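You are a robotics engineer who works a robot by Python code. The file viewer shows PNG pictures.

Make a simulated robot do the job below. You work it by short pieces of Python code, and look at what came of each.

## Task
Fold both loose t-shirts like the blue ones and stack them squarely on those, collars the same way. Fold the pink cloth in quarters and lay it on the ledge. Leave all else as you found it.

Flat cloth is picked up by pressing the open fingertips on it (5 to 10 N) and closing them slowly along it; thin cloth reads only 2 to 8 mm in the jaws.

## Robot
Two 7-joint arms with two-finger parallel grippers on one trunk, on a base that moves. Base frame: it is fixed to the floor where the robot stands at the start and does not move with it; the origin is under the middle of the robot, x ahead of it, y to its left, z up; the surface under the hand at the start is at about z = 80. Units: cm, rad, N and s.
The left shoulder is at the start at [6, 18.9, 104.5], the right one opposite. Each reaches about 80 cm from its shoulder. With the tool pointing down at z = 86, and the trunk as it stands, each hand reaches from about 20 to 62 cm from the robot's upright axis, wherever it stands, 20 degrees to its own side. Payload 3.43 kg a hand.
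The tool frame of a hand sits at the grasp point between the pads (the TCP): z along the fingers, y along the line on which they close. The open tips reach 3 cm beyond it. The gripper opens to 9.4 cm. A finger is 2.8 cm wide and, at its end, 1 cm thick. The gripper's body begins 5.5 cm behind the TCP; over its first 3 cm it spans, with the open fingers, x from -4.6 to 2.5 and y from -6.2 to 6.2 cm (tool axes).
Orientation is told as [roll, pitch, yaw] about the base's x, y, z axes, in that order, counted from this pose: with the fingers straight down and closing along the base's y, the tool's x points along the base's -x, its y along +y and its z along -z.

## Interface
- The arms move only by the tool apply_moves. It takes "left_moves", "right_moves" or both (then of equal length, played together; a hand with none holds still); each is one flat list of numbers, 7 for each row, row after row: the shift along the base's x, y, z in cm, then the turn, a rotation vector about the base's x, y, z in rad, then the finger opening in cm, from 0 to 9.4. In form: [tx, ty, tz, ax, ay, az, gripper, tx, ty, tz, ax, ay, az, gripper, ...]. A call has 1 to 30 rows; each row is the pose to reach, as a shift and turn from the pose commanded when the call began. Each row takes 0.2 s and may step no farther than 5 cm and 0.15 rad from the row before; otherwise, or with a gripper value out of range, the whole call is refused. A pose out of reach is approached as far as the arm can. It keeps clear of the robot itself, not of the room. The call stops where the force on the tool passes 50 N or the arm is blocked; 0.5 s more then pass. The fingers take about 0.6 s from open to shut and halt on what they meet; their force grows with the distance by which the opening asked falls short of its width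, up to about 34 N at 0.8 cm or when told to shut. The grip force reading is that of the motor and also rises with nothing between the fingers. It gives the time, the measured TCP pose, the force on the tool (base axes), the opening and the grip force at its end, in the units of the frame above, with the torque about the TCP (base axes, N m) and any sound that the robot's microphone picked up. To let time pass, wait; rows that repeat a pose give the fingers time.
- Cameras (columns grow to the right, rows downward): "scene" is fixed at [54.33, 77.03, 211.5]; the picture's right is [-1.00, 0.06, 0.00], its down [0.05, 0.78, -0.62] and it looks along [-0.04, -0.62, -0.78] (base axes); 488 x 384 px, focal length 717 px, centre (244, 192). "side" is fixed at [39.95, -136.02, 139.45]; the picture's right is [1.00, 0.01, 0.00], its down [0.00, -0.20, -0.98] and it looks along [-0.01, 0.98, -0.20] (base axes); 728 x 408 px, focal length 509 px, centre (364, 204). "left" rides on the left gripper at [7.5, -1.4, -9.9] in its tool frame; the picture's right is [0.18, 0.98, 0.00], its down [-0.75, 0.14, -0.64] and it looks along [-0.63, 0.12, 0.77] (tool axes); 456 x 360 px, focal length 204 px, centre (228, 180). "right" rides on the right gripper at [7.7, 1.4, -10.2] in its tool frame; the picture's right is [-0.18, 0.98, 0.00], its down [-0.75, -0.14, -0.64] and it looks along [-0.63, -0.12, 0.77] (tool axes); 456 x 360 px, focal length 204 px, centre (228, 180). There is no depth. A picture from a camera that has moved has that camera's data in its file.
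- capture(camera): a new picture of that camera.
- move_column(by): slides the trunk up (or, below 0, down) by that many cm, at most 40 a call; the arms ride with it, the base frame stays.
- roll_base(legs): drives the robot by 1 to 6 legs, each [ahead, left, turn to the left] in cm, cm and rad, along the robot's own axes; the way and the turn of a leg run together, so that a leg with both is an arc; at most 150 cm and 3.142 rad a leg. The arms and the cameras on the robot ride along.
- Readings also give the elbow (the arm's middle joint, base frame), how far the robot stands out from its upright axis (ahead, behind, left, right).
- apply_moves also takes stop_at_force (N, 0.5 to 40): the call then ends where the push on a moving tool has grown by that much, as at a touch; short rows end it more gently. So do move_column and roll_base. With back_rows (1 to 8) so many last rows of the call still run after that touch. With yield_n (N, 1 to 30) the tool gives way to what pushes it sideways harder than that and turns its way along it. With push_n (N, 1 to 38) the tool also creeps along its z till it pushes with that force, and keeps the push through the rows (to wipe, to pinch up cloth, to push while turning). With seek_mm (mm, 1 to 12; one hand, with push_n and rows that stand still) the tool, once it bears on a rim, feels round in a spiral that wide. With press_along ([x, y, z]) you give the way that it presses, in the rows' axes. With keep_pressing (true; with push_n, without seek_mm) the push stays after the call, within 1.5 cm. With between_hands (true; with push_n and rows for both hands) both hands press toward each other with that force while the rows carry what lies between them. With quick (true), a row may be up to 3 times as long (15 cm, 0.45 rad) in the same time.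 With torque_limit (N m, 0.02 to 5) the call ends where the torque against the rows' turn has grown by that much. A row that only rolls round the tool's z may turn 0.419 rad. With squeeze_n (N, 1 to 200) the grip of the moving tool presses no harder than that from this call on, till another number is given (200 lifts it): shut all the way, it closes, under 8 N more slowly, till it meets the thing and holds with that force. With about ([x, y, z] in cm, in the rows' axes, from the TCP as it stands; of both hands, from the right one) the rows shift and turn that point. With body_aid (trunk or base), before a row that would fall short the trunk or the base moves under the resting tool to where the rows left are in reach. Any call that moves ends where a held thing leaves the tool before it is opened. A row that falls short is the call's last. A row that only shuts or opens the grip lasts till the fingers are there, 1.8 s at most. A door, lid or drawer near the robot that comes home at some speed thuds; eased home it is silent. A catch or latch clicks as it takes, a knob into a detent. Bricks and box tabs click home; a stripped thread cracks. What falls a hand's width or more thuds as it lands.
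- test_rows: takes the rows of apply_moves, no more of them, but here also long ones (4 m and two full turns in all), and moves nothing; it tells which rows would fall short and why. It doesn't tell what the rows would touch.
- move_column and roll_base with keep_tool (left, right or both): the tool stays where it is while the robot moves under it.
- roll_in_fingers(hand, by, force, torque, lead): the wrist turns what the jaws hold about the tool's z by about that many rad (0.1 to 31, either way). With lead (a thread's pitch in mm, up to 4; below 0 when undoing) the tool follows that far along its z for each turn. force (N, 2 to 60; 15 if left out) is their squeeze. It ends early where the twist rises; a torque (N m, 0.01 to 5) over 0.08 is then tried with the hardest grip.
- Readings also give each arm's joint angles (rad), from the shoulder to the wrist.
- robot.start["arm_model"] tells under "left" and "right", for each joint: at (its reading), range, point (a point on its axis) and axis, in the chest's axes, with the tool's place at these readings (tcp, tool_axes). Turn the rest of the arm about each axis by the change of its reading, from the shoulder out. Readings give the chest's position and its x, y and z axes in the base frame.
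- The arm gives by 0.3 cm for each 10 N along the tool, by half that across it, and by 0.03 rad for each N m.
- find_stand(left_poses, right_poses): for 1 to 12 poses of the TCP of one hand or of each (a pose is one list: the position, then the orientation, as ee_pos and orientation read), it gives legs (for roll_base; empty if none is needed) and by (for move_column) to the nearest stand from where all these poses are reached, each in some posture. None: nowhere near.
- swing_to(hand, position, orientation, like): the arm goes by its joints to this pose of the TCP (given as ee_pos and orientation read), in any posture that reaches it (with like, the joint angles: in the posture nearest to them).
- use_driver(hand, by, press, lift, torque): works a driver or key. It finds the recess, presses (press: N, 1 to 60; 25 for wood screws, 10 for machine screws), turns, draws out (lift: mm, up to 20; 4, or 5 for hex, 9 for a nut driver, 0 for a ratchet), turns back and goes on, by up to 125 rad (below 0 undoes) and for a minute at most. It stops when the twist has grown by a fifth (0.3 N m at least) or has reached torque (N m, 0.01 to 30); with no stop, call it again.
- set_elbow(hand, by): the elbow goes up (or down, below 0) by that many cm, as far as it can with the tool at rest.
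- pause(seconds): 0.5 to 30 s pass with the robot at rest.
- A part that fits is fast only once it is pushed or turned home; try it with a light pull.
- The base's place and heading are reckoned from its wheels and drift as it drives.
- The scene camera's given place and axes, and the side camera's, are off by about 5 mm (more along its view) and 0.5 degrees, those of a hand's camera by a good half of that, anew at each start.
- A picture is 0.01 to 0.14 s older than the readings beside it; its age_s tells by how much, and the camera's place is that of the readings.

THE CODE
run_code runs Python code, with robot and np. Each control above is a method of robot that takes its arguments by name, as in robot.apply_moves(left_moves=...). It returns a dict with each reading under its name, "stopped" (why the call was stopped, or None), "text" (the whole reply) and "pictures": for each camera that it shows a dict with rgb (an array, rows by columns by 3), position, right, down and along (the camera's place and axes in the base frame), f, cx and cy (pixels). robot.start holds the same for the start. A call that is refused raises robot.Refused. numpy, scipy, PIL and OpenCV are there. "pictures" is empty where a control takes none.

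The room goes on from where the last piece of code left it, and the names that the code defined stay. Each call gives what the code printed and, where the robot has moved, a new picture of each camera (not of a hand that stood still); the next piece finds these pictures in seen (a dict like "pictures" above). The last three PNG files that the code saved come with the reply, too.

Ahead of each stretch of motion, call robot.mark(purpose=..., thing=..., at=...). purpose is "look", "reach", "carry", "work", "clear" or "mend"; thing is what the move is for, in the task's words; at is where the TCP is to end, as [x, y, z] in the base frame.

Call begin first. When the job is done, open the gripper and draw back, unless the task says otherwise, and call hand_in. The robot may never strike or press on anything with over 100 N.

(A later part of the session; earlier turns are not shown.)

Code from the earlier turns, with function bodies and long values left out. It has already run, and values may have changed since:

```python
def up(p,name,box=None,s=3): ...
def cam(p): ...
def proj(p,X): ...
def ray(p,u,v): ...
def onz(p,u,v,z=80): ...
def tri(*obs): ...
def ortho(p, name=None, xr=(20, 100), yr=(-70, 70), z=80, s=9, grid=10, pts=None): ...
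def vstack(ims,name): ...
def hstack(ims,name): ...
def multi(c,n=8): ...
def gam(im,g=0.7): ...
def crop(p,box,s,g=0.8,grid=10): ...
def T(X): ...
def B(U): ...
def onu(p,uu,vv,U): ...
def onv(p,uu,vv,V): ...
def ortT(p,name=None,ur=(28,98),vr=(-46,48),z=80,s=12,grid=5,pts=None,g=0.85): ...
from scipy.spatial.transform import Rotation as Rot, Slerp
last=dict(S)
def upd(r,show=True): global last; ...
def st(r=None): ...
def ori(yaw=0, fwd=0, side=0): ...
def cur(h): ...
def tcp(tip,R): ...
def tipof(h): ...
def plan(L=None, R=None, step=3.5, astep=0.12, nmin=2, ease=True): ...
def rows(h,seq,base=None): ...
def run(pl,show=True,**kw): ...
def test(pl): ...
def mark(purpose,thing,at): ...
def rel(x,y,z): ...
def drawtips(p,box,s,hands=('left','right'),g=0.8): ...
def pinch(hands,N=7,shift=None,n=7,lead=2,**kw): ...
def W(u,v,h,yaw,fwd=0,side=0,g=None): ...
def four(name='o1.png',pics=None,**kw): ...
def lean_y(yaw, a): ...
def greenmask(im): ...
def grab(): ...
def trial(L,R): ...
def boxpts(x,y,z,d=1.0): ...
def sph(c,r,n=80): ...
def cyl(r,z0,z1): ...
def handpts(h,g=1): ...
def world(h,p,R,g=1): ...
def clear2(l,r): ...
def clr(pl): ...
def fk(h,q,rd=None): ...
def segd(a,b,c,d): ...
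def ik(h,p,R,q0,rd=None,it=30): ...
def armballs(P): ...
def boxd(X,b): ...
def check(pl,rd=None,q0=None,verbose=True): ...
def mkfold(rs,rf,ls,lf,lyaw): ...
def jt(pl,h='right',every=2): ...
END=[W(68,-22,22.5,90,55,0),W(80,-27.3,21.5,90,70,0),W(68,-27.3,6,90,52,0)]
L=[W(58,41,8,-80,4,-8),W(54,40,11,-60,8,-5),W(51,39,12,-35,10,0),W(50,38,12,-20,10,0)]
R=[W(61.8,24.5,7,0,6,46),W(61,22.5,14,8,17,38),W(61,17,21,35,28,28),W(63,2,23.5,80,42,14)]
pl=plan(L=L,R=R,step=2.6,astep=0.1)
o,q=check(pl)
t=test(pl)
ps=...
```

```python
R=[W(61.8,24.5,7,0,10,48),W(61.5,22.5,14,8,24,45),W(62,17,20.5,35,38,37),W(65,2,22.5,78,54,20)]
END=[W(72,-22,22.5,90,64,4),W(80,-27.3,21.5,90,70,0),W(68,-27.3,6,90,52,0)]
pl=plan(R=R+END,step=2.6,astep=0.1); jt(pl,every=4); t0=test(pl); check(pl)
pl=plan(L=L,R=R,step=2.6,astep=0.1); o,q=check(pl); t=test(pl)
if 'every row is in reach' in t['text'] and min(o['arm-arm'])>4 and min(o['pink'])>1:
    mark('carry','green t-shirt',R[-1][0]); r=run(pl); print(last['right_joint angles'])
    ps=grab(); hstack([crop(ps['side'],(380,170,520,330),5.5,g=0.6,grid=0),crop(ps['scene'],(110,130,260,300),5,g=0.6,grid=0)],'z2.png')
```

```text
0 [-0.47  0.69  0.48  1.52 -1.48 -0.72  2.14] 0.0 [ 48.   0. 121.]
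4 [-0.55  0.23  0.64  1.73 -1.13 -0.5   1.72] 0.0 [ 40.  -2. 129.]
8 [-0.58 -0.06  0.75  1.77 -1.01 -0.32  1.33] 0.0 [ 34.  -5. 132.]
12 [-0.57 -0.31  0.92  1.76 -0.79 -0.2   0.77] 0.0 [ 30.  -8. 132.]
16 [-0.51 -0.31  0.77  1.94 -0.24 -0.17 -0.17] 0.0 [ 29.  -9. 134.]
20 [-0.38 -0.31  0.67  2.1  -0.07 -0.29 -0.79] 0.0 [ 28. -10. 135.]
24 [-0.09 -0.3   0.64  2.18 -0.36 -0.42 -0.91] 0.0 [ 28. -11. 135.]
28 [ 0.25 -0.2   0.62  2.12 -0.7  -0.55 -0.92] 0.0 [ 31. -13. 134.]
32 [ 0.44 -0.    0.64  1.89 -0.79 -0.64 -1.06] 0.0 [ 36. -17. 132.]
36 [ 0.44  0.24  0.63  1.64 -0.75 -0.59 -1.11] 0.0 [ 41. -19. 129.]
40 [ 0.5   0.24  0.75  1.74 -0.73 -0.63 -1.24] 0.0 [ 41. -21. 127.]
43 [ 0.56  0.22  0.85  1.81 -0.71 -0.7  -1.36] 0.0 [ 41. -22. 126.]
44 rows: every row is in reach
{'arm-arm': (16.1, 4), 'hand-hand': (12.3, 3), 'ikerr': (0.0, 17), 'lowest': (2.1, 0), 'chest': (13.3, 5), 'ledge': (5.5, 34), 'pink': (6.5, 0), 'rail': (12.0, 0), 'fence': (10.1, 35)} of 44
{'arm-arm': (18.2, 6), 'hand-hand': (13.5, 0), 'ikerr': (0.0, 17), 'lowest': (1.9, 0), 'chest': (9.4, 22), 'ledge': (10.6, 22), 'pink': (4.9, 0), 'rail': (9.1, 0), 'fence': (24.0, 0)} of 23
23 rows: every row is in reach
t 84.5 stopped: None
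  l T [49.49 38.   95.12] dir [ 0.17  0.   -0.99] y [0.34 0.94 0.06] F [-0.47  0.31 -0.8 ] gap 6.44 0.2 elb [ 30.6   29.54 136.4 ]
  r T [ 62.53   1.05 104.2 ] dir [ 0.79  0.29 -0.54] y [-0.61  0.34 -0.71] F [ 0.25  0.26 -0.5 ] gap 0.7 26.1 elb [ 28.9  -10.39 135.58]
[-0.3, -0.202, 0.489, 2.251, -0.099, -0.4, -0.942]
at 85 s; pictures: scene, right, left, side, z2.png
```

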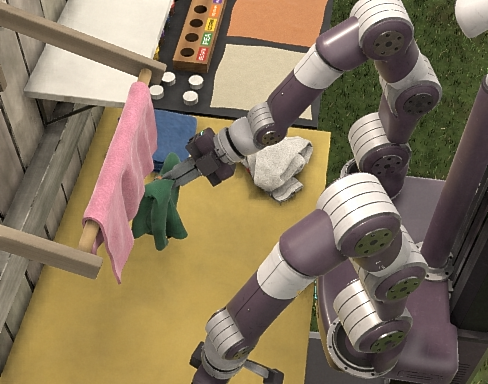

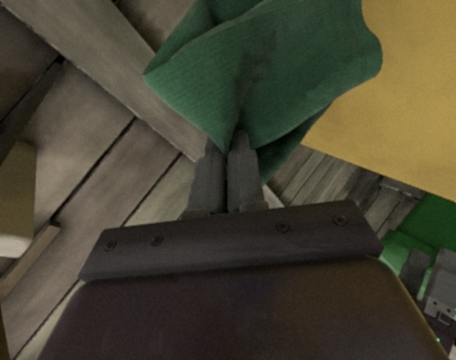

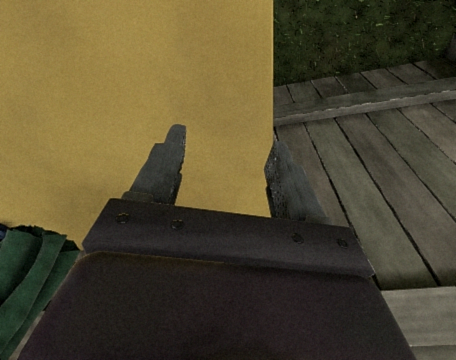

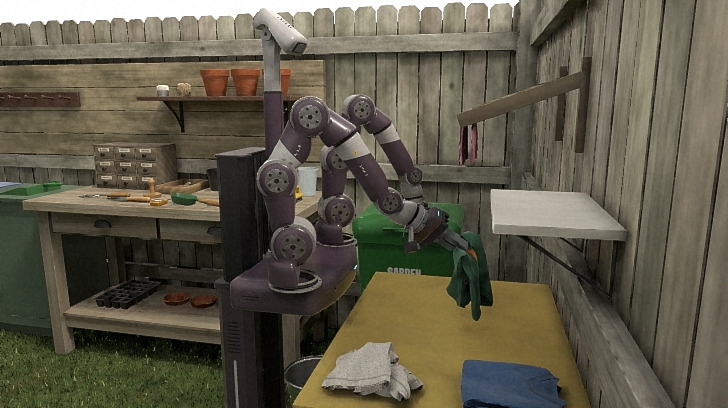

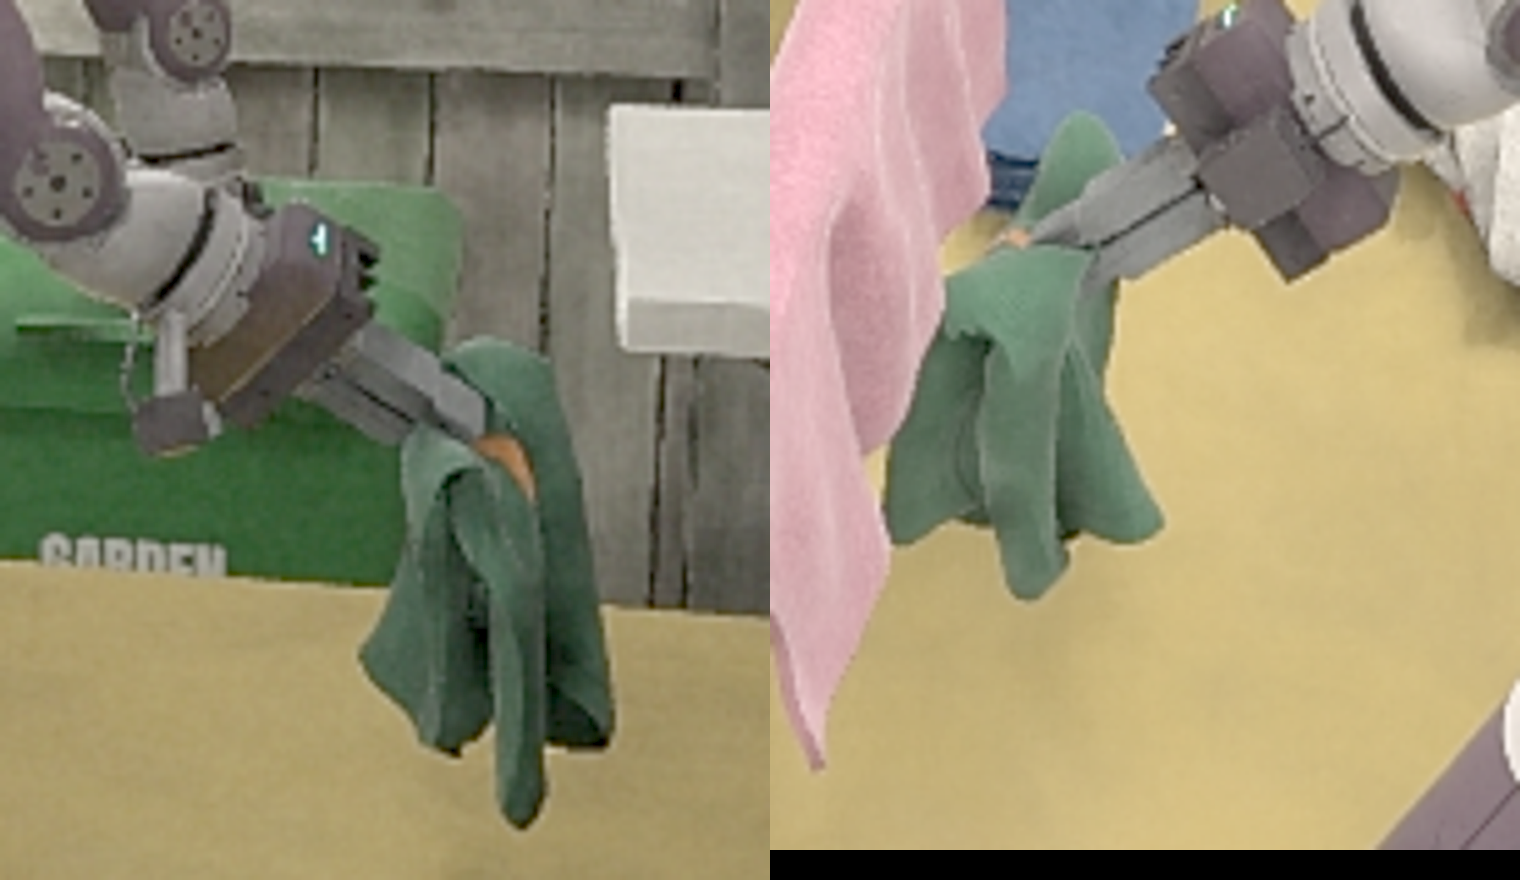

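```python
R=[W(70,-10,24.3,87,66,10),W(76,-22,24.5,90,73,2),W(80,-27.3,24.3,90,75,0)]
pl=plan(R=R,step=2.4,astep=0.08); o,q=check(pl); t=test(pl)
if 'every row is in reach' in t['text'] and min(o['ledge'])>2:
    mark('carry','green t-shirt',R[-1][0]); r=run(pl)
    ps=grab(); hstack([crop(ps['side'],(440,200,610,408),4.5,g=0.6,grid=0),crop(ps['scene'],(90,60,240,200),5,g=0.6,grid=0)],'z2.png')
    crop(ps['right'],(0,0,456,260),3,g=0.55,grid=0).save('z1.png')
```

```text
{'arm-arm': (25.7, 7), 'hand-hand': (30.4, 0), 'ikerr': (0.0, 0), 'lowest': (21.3, 0), 'chest': (18.0, 0), 'ledge': (4.4, 14), 'pink': (11.1, 0), 'rail': (18.4, 0), 'fence': (10.2, 14)} of 15
15 rows: every row is in reach
t 89.8 stopped: None
  l T [49.48 37.93 95.13] dir [ 0.17  0.   -0.99] y [0.34 0.94 0.06] F [-0.67  0.27 -0.8 ] gap 6.44 0.0 elb [ 30.55  29.42 136.28]
  r T [ 77.23 -27.22 105.19] dir [ 0.97  0.   -0.26] y [-0.26  0.   -0.97] F [ 0.84  0.38 -0.2 ] gap 0.66 24.7 elb [ 40.53 -19.36 130.61]
at 90 s; pictures: scene, right, side, z2.png, z1.png
```

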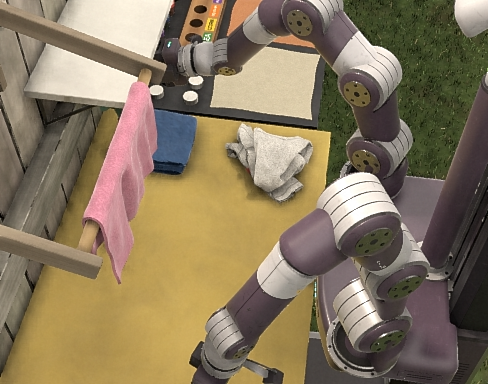

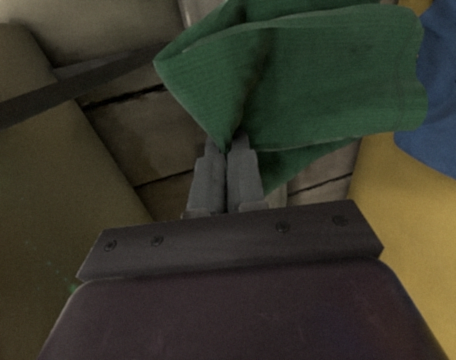

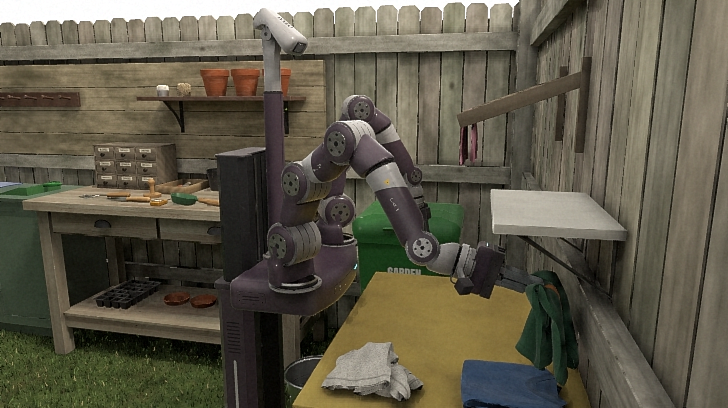

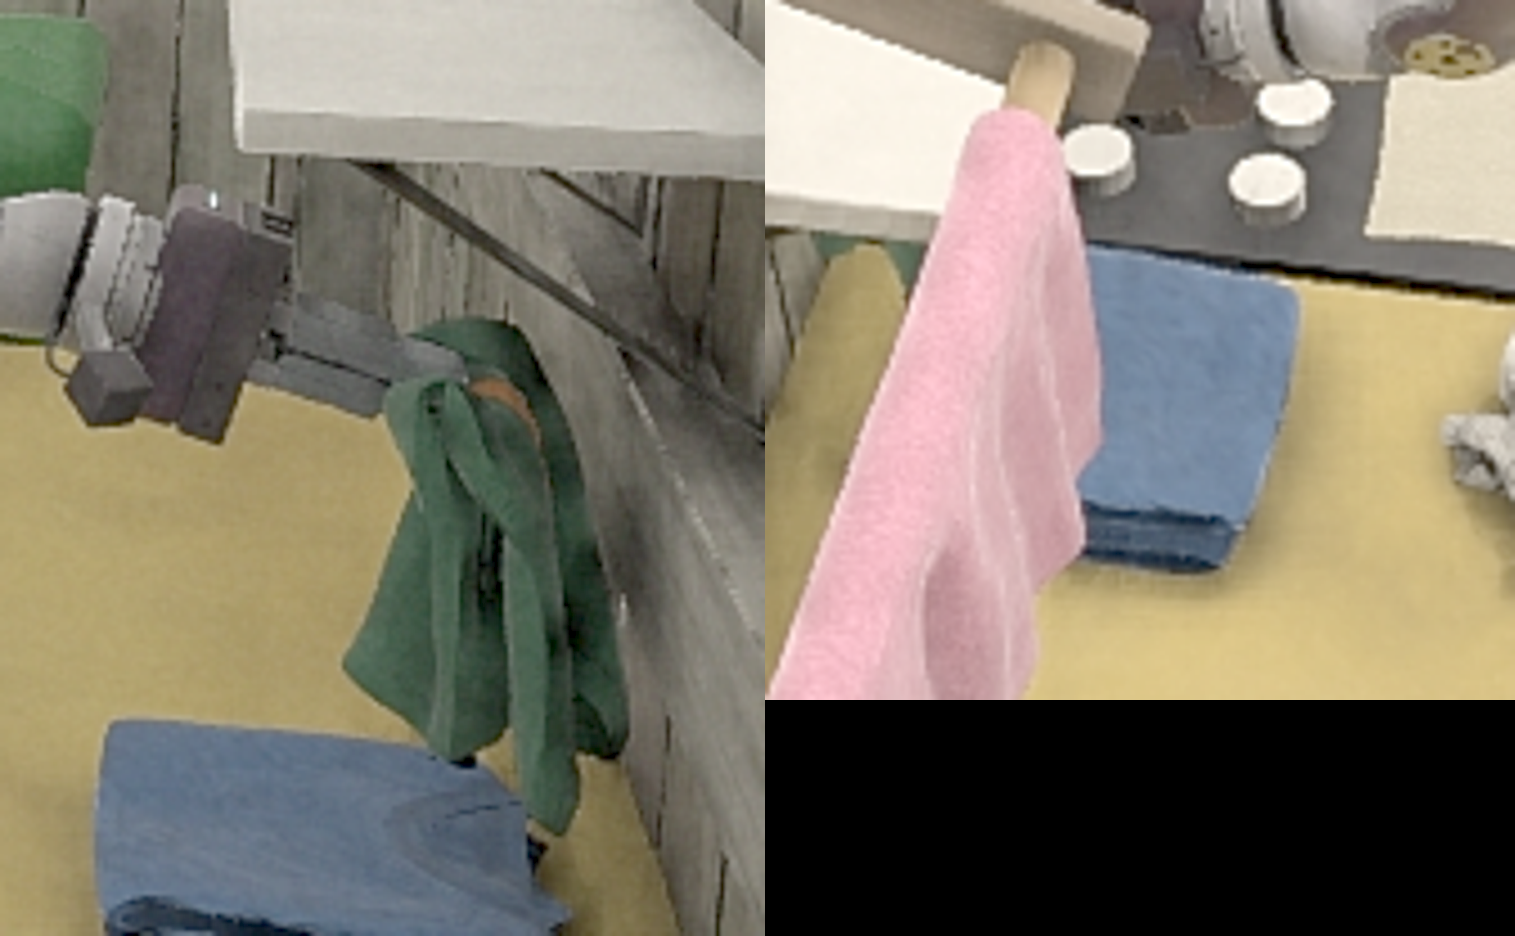

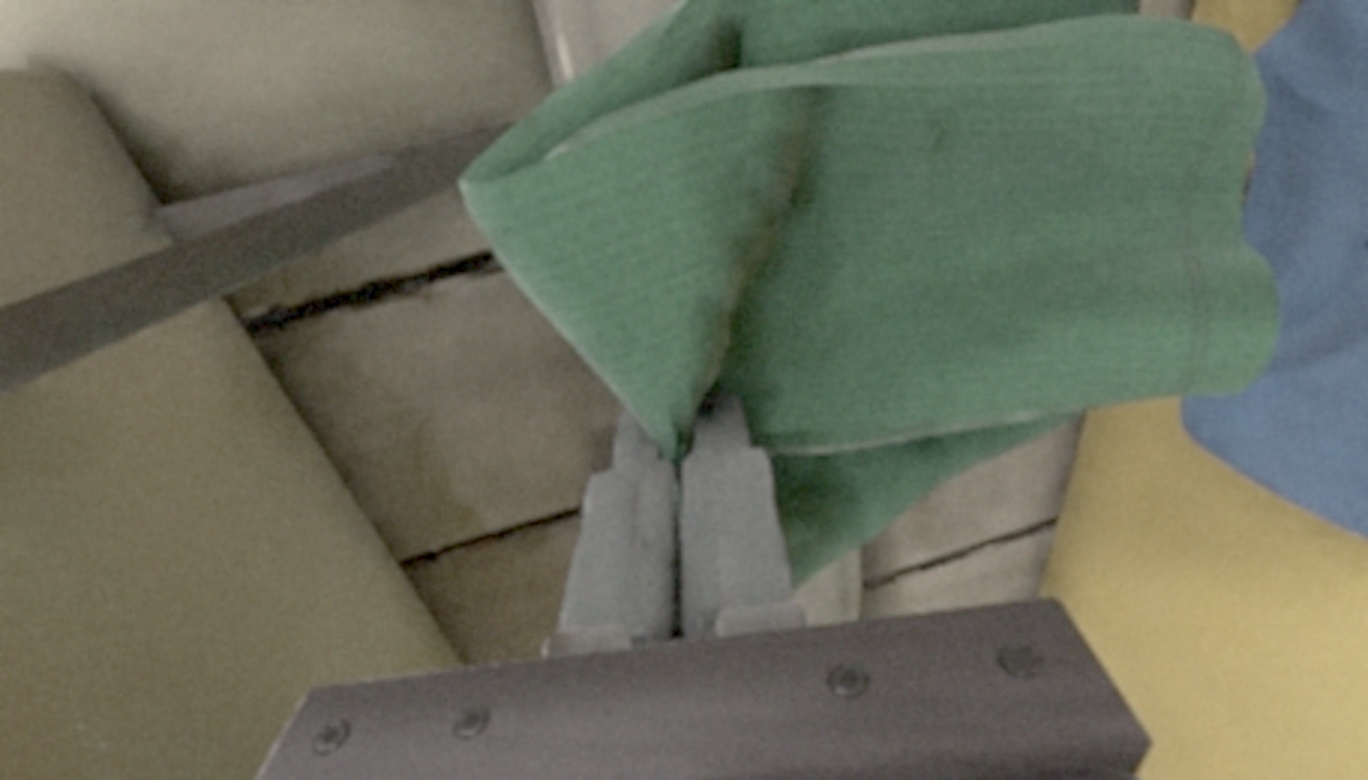

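```python
OFF=np.array([-0.3,1.2,0])   # fixed cameras -> the arms' frame
def shiftcam(p,off): 
    q=dict(p); q['position']=np.array(p['position'])+B(off); return q
sdp=shiftcam(ps['side'],[0.2,1.2,0]); scp=shiftcam(ps['scene'],[-0.7,1.2,0])
X,e=tri((sdp,516.7,347.8),(ps['right'],423,125)); print('keel end',T(X),e)
X,e=tri((sdp,540,368),(ps['right'],417,15)); print('hem corner right',T(X),e)
for n,(u,v),V in (('collar right',(563,385),-32),('collar left',(577,367),-22),('tip',(543,286),-27.3)): print(n,onv(sdp,u,v,V))
print('stack by right cam',[T(onz(ps['right'],u,v,83.5)) for u,v in [(395,142),(455,178),(420,15),(433,2)]])
print('stack by side',[T(onz(sdp,u,v,83.5))[:2] for u,v in [(465,360.5),(545,368),(559,379),(567,403),(462,395)]])
print('stack by scene',[T(onz(scp,u,v,83.5))[:2] for u,v in [(185,164),(196,119),(155,110),(153,161)]])
print(tipof('right'))
```

```text
keel end [ 76.77 -26.49  91.22] [0.08, 0.08]
hem corner right [ 80.48 -32.44  90.54] [0.04, 0.04]
collar right [ 84.83 -32.    87.41]
collar left [ 89.06 -22.    86.07]
tip [ 80.65 -27.3  104.7 ]
stack by right cam [array([ 83.9 , -18.91,  83.5 ]), array([ 77.01, -18.37,  83.5 ]), array([ 86.01, -31.29,  83.5 ]), array([ 85.23, -32.15,  83.5 ])]
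stack by side [array([ 66.79, -19.56]), array([ 83.41, -19.04]), array([ 85.67, -22.95]), array([ 85.91, -31.43]), array([ 66.62, -33.08])]
stack by scene [array([ 66.58, -19.74]), array([ 66.82, -34.69]), array([ 77.63, -36.26]), array([ 74.27, -19.54])]
[ 80.13 -27.2  104.41]
at 90 s; pictures: none, as the robot has not moved
```

```python
V=-27.25
R=[W(82.6,V,22.8,90,75),W(83.3,V,19.8,90,73),W(82.5,V,16.8,90,70),W(78.8,V,16.2,90,68),W(74.6,V,15.2,90,65)]
pl=plan(R=R,step=1.6,astep=0.08); o,q=check(pl); t=test(pl)
if 'every row is in reach' in t['text'] and min(o['ledge'])>2:
    mark('carry','green t-shirt',W(67,V,5.7,90,58)[0]); r=run(pl)
    ps=grab(); hstack([crop(ps['side'],(440,250,610,408),5,g=0.6,grid=0),crop(ps['scene'],(90,60,240,200),4.5,g=0.6,grid=0)],'z2.png')
    crop(ps['right'],(0,0,456,260),3,g=0.55,grid=0).save('z1.png')
```

```text
{'arm-arm': (26.8, 4), 'hand-hand': (55.2, 11), 'ikerr': (0.0, 3), 'lowest': (14.2, 11), 'chest': (18.5, 11), 'ledge': (4.4, 0), 'pink': (28.3, 5), 'rail': (23.5, 4), 'fence': (6.9, 3)} of 12
12 rows: every row is in reach
t 93.9 stopped: None
  l T [49.47 37.92 95.14] dir [ 0.17  0.   -0.99] y [0.34 0.94 0.06] F [-0.59  0.38 -0.8 ] gap 6.44 0.0 elb [ 30.45  29.38 136.3 ]
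  r T [ 71.81 -27.31  96.48] dir [ 0.91 -0.   -0.42] y [-0.42 -0.   -0.91] F [-0.06  0.29 -0.4 ] gap 0.66 24.5 elb [ 41.13 -20.79 128.79]
at 94 s; pictures: scene, right, side, z2.png, z1.png
```

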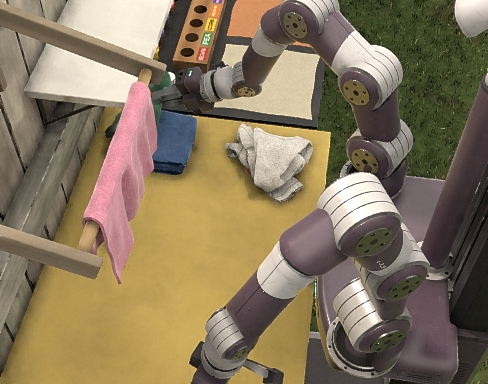

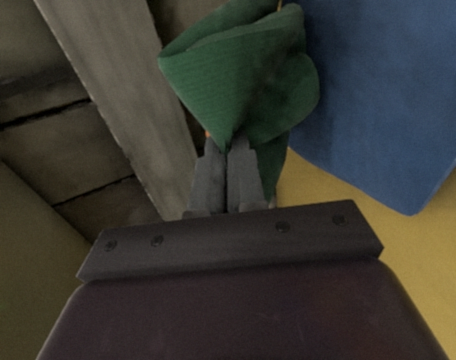

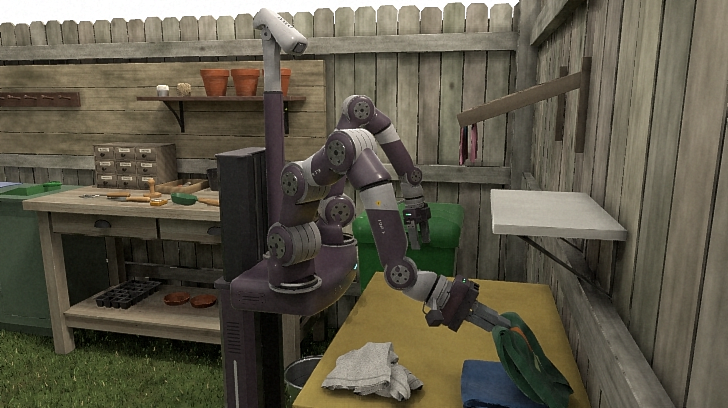

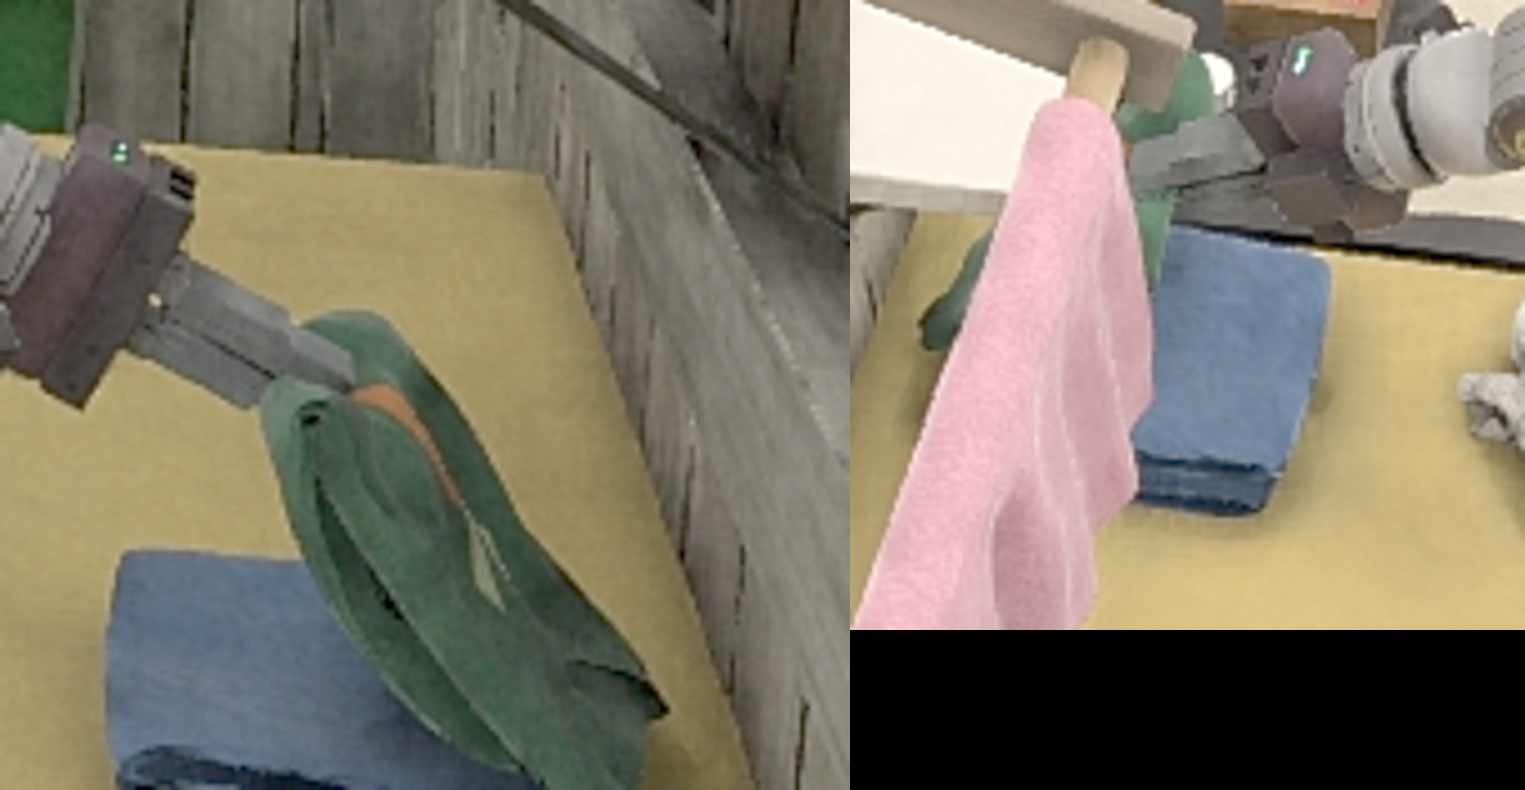

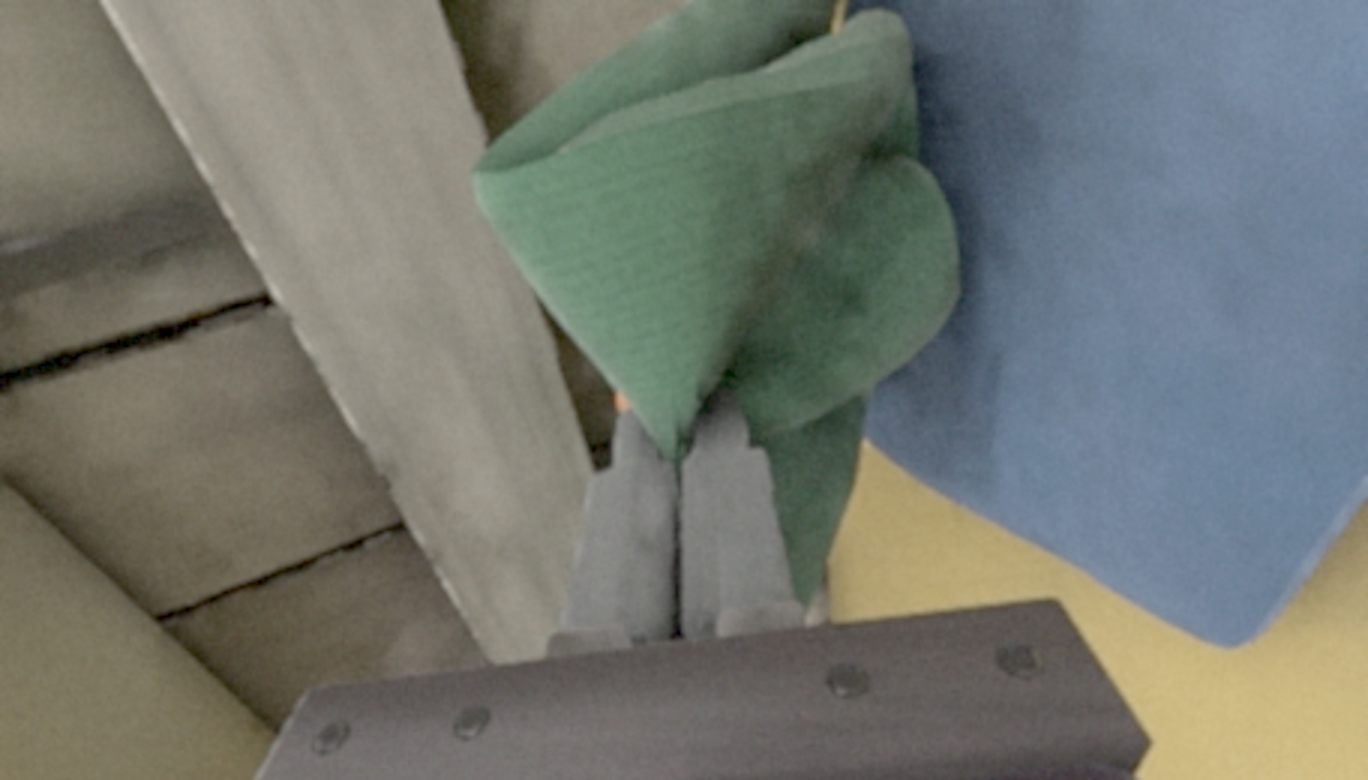

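```python
R=[W(71.6,V,12.6,90,63),W(69.4,V,9.2,90,61),W(68.4,V,6.0,90,60)]
pl=plan(R=R,step=1.5,astep=0.08); o,q=check(pl); t=test(pl)
def lookstack(ps,name='z2.png'):
    hstack([crop(ps['side'],(440,320,600,408),6,g=0.6,grid=0),crop(ps['scene'],(100,80,220,190),4.8,g=0.6,grid=0)],name)
if 'every row is in reach' in t['text']:
    r=run(pl); ps=grab(); lookstack(ps)
    crop(ps['right'],(0,0,456,260),3,g=0.55,grid=0).save('z1.png')
```

```text
{'arm-arm': (26.8, 0), 'hand-hand': (55.0, 4), 'ikerr': (0.0, 2), 'lowest': (5.0, 8), 'chest': (12.1, 8), 'ledge': (13.2, 0), 'pink': (30.7, 0), 'rail': (25.8, 0), 'fence': (16.0, 0)} of 9
9 rows: every row is in reach
t 96.4 stopped: None
  l T [49.47 37.93 95.13] dir [ 0.17  0.   -0.99] y [0.34 0.94 0.06] F [-0.45  0.21 -0.9 ] gap 6.44 0.1 elb [ 30.45  29.38 136.3 ]
  r T [ 65.8  -27.24  87.63] dir [ 0.87 -0.   -0.5 ] y [-0.5   0.   -0.87] F [0.25 0.26 0.2 ] gap 0.66 24.0 elb [ 42.68 -23.72 124.5 ]
at 97 s; pictures: scene, right, side, z2.png, z1.png
```

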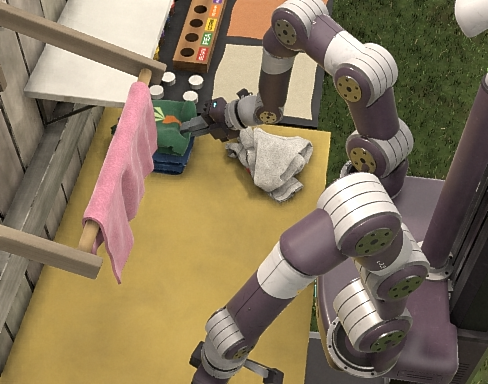

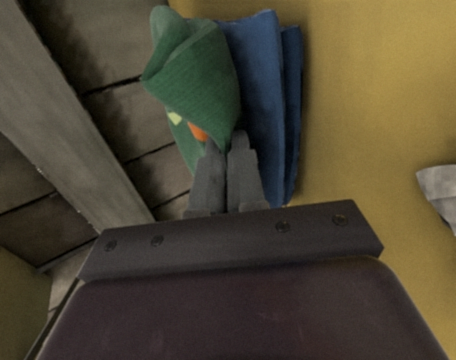

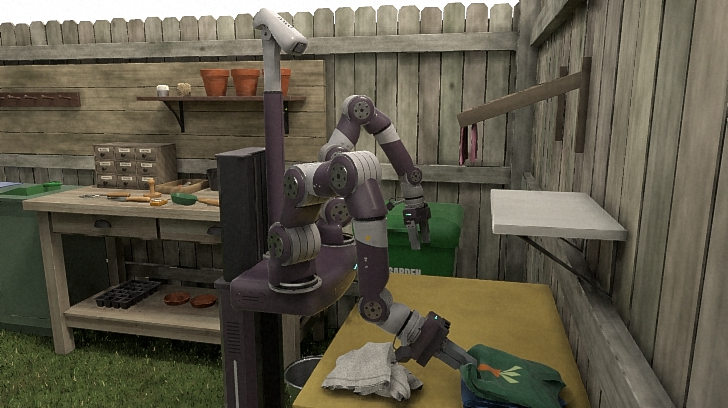

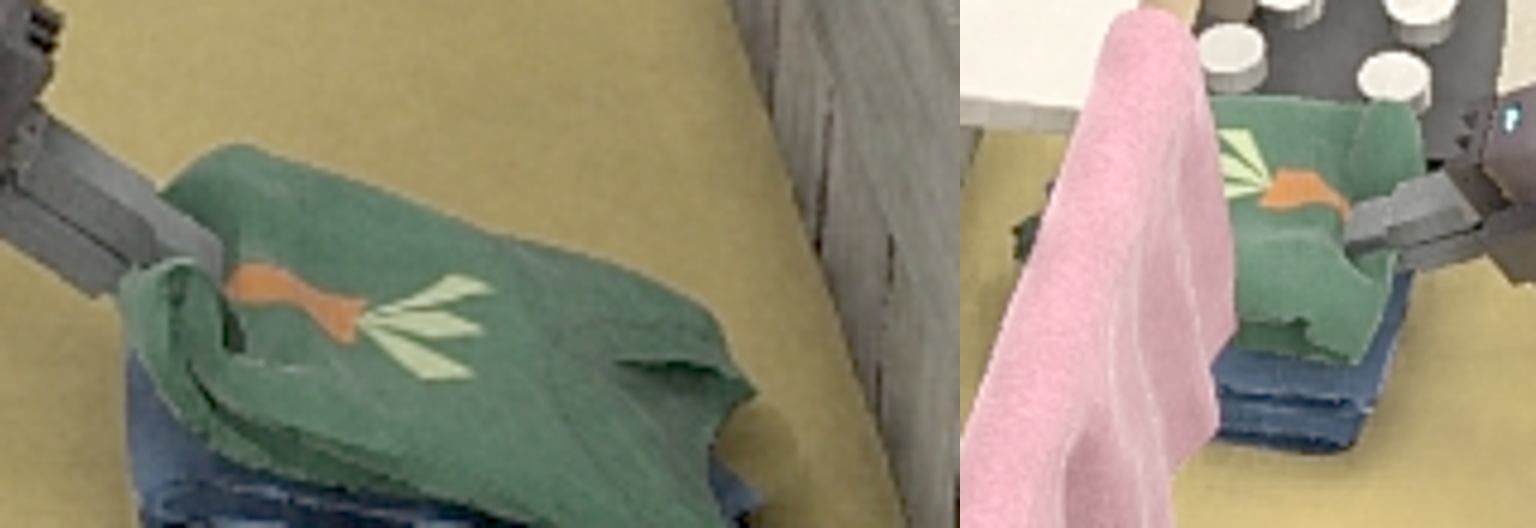

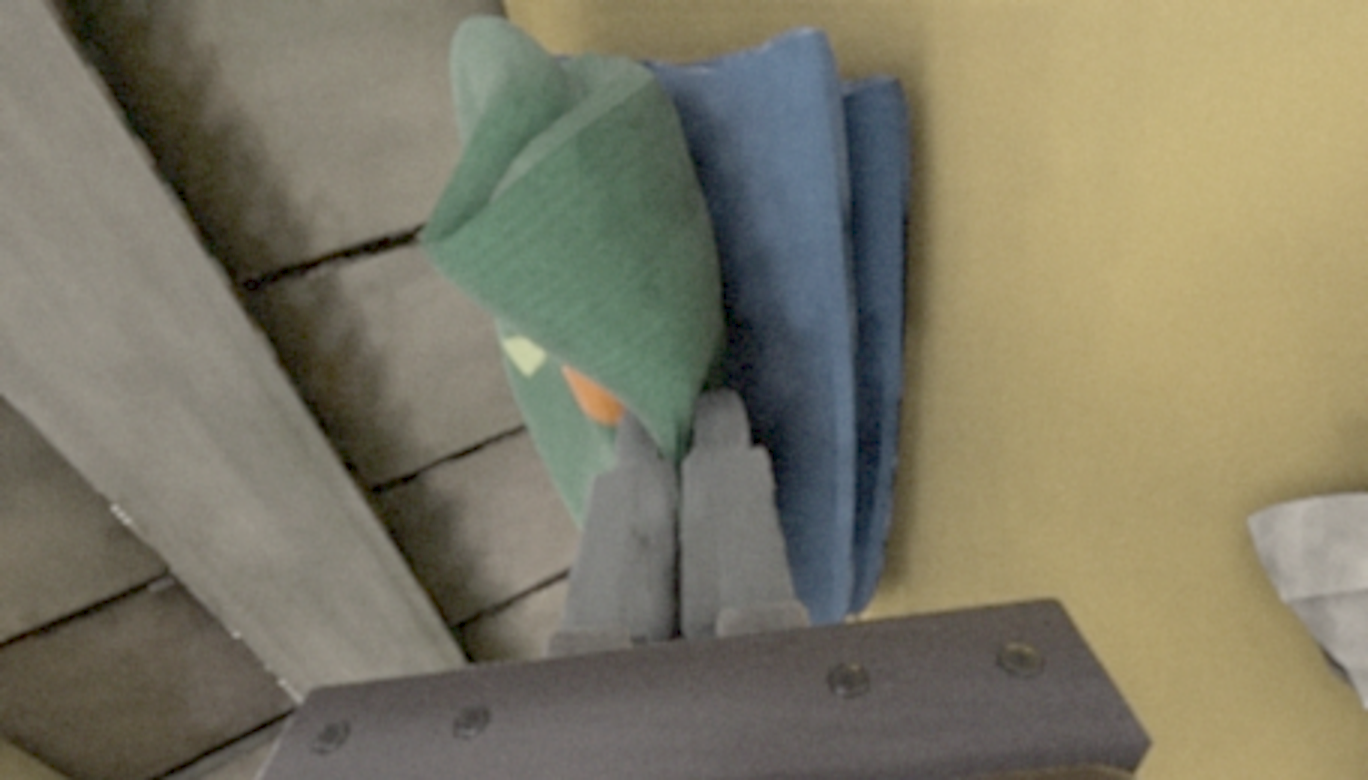

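```python
sdp=shiftcam(multi('side',4),[0.2,1.2,0]); scp=shiftcam(multi('scene',4),[-0.7,1.2,0])
X,e=tri((sdp,566,386),(scp,111.5,130)); print('green collar left tip',T(X),e)
X,e=tri((sdp,500,373.5),(scp,164.5,119.5)); print('carrot top',T(X),e)
X,e=tri((sdp,479,344),(scp,183,155)); print('left fold corner',T(X),e)
X,e=tri((sdp,468,363.5),(scp,190,101)); print('right fold corner',T(X),e)
kw=dict(ur=(60,92),vr=(-44,-12),s=22,g=0.6,grid=2)
hstack([ortT(sdp,z=85,**kw),ortT(scp,z=85,**kw)],'o1.png')
crop(sdp,(450,335,590,408),10,g=0.55).save('z1.png')
```

```text
green collar left tip [ 86.3  -27.05  84.45] [0.03, 0.03]
carrot top [ 73.54 -29.93  87.13] [0.08, 0.08]
left fold corner [ 68.17 -19.32  87.28] [1.44, 1.44]
right fold corner [ 67.59 -33.64  90.56] [0.12, 0.12]
at 97 s; pictures: o1.png, z1.png
```

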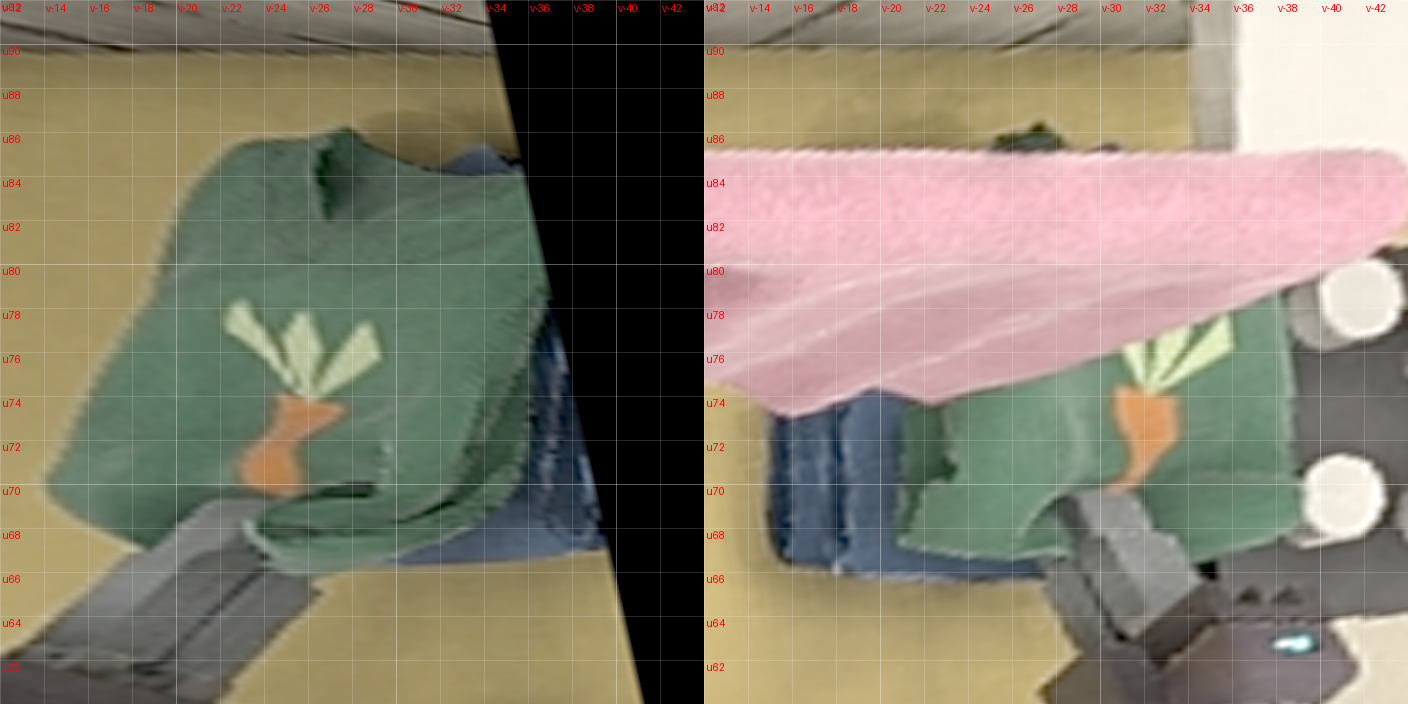

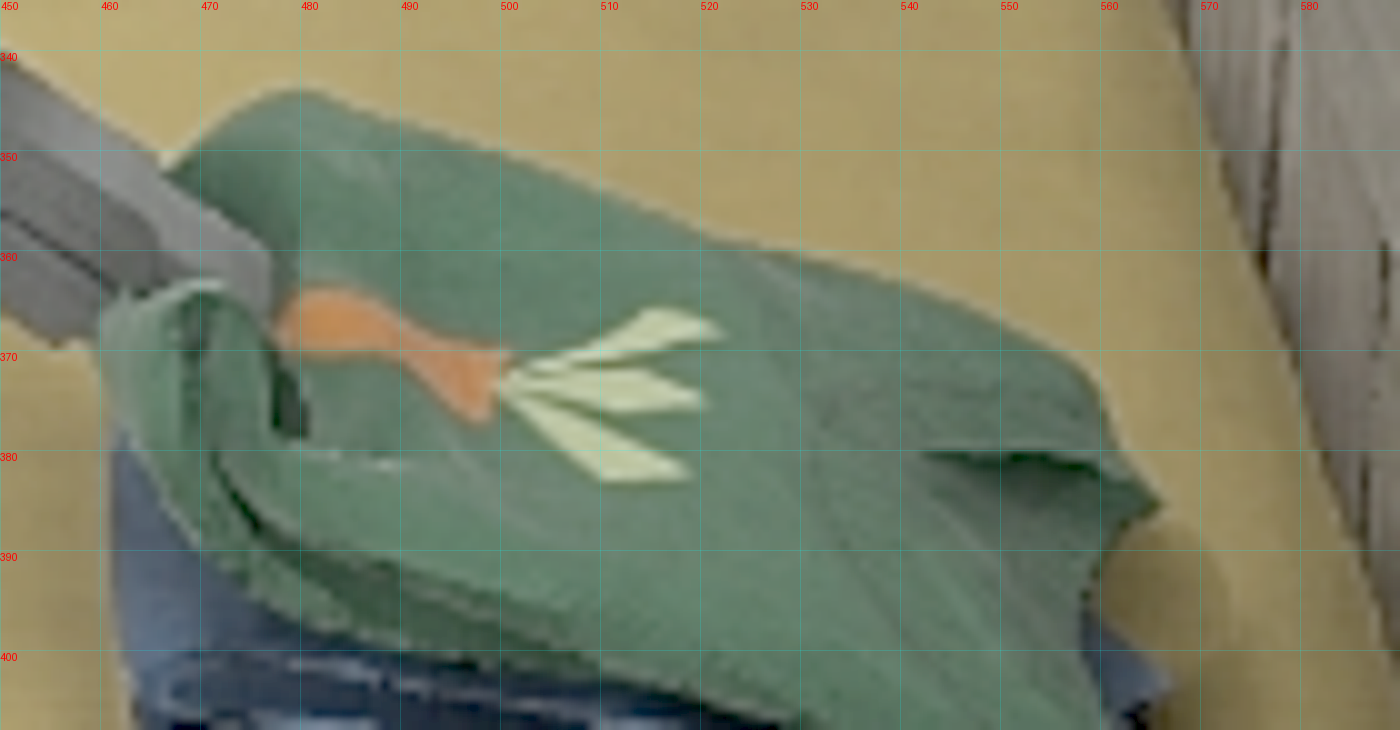

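```python
def WY(u,v,h,yaw,fwd,az=0,g=None):
    R=Rot.from_euler('z',np.radians(az))*ori(yaw,fwd,0); return (tcp([u,v,80.1+h],R),R,g)
R=[WY(69.6,-26.8,9.4,90,61,2),WY(72,-26,13,90,63,4),WY(75.5,-24.8,16.6,90,66,6),WY(80,-23.6,19.6,90,70,7),WY(82.3,-23.4,21,90,72,7)]
pl=plan(R=R,step=2.0,astep=0.08); o,q=check(pl); t=test(pl)
if 'every row is in reach' in t['text']:
    mark('mend','green t-shirt, square it on the stack',R[-1][0]); r=run(pl)
    ps=grab(); hstack([crop(ps['side'],(490,270,610,408),6.5,g=0.6),crop(ps['scene'],(90,80,180,170),8,g=0.6)],'z2.png')
```

```text
{'arm-arm': (26.8, 11), 'hand-hand': (54.9, 8), 'ikerr': (0.0, 0), 'lowest': (6.0, 0), 'chest': (12.4, 0), 'ledge': (6.6, 11), 'pink': (28.2, 11), 'rail': (23.3, 11), 'fence': (7.6, 11)} of 12
12 rows: every row is in reach
t 99.5 stopped: None
  l T [49.47 37.94 95.13] dir [ 0.17  0.   -0.99] y [0.34 0.94 0.06] F [-0.55  0.19 -0.9 ] gap 6.44 0.0 elb [ 30.45  29.38 136.3 ]
  r T [ 79.55 -23.71 102.07] dir [ 0.94  0.12 -0.31] y [-0.31 -0.04 -0.95] F [ 0.64  0.34 -0.7 ] gap 0.66 25.0 elb [ 43.06 -19.25 128.7 ]
at 100 s; pictures: scene, right, side, z2.png
```

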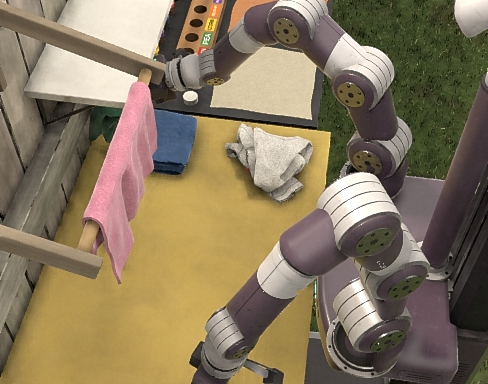

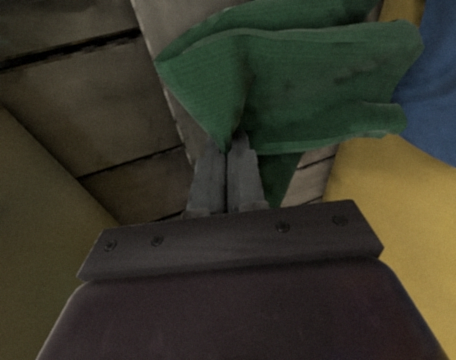

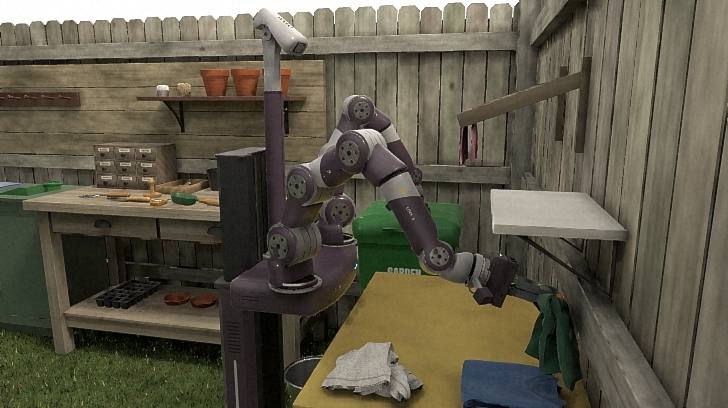

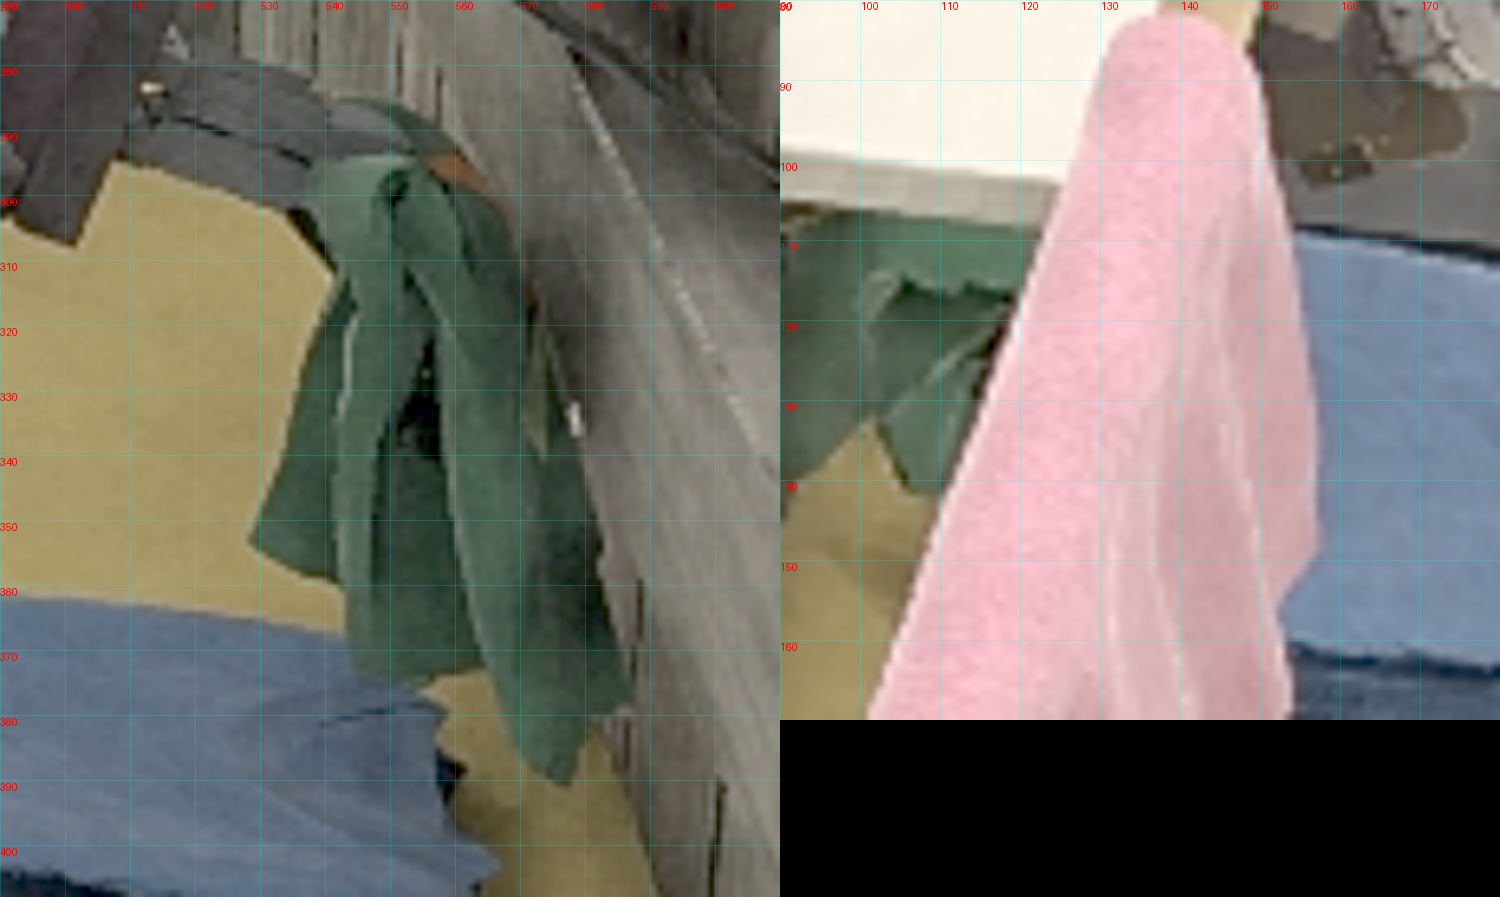

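```python
R=[WY(82.9,-23.5,19.3,90,72,6),WY(82.3,-23.6,16.8,90,70,6),WY(78.8,-24,16.2,90,68,5),WY(74.6,-24.9,15.2,90,65,4),WY(71.6,-25.7,12.6,90,63,3),WY(69.4,-26.3,9.2,90,61,2),WY(68.4,-26.6,6.0,90,60,2)]
pl=plan(R=R,step=1.6,astep=0.08); o,q=check(pl); t=test(pl)
def measure_stack(z=85):
    global sdp,scp
    sdp=shiftcam(multi('side',3),[0.2,1.2,0]); scp=shiftcam(multi('scene',3),[-0.7,1.2,0])
    hstack([crop(sdp,(450,335,590,408),7,g=0.55),crop(scp,(100,85,210,185),5.1,g=0.55)],'z1.png')
if 'every row is in reach' in t['text']:
    mark('carry','green t-shirt',R[-1][0]); r=run(pl); measure_stack()
```

```text
{'arm-arm': (26.8, 1), 'hand-hand': (54.3, 5), 'ikerr': (0.0, 12), 'lowest': (5.0, 15), 'chest': (12.2, 15), 'ledge': (7.3, 0), 'pink': (27.7, 2), 'rail': (22.9, 1), 'fence': (7.1, 1)} of 16
16 rows: every row is in reach
t 104.8 stopped: None
  l T [49.46 37.92 95.13] dir [ 0.17  0.   -0.99] y [0.34 0.94 0.06] F [-0.41  0.01 -0.7 ] gap 6.44 0.1 elb [ 30.43  29.39 136.21]
  r T [ 65.72 -26.61  87.62] dir [ 0.87  0.03 -0.49] y [-0.49 -0.02 -0.87] F [0.48 0.61 0.2 ] gap 0.66 25.0 elb [ 42.96 -23.95 124.5 ]
at 105 s; pictures: scene, right, side, z1.png
```

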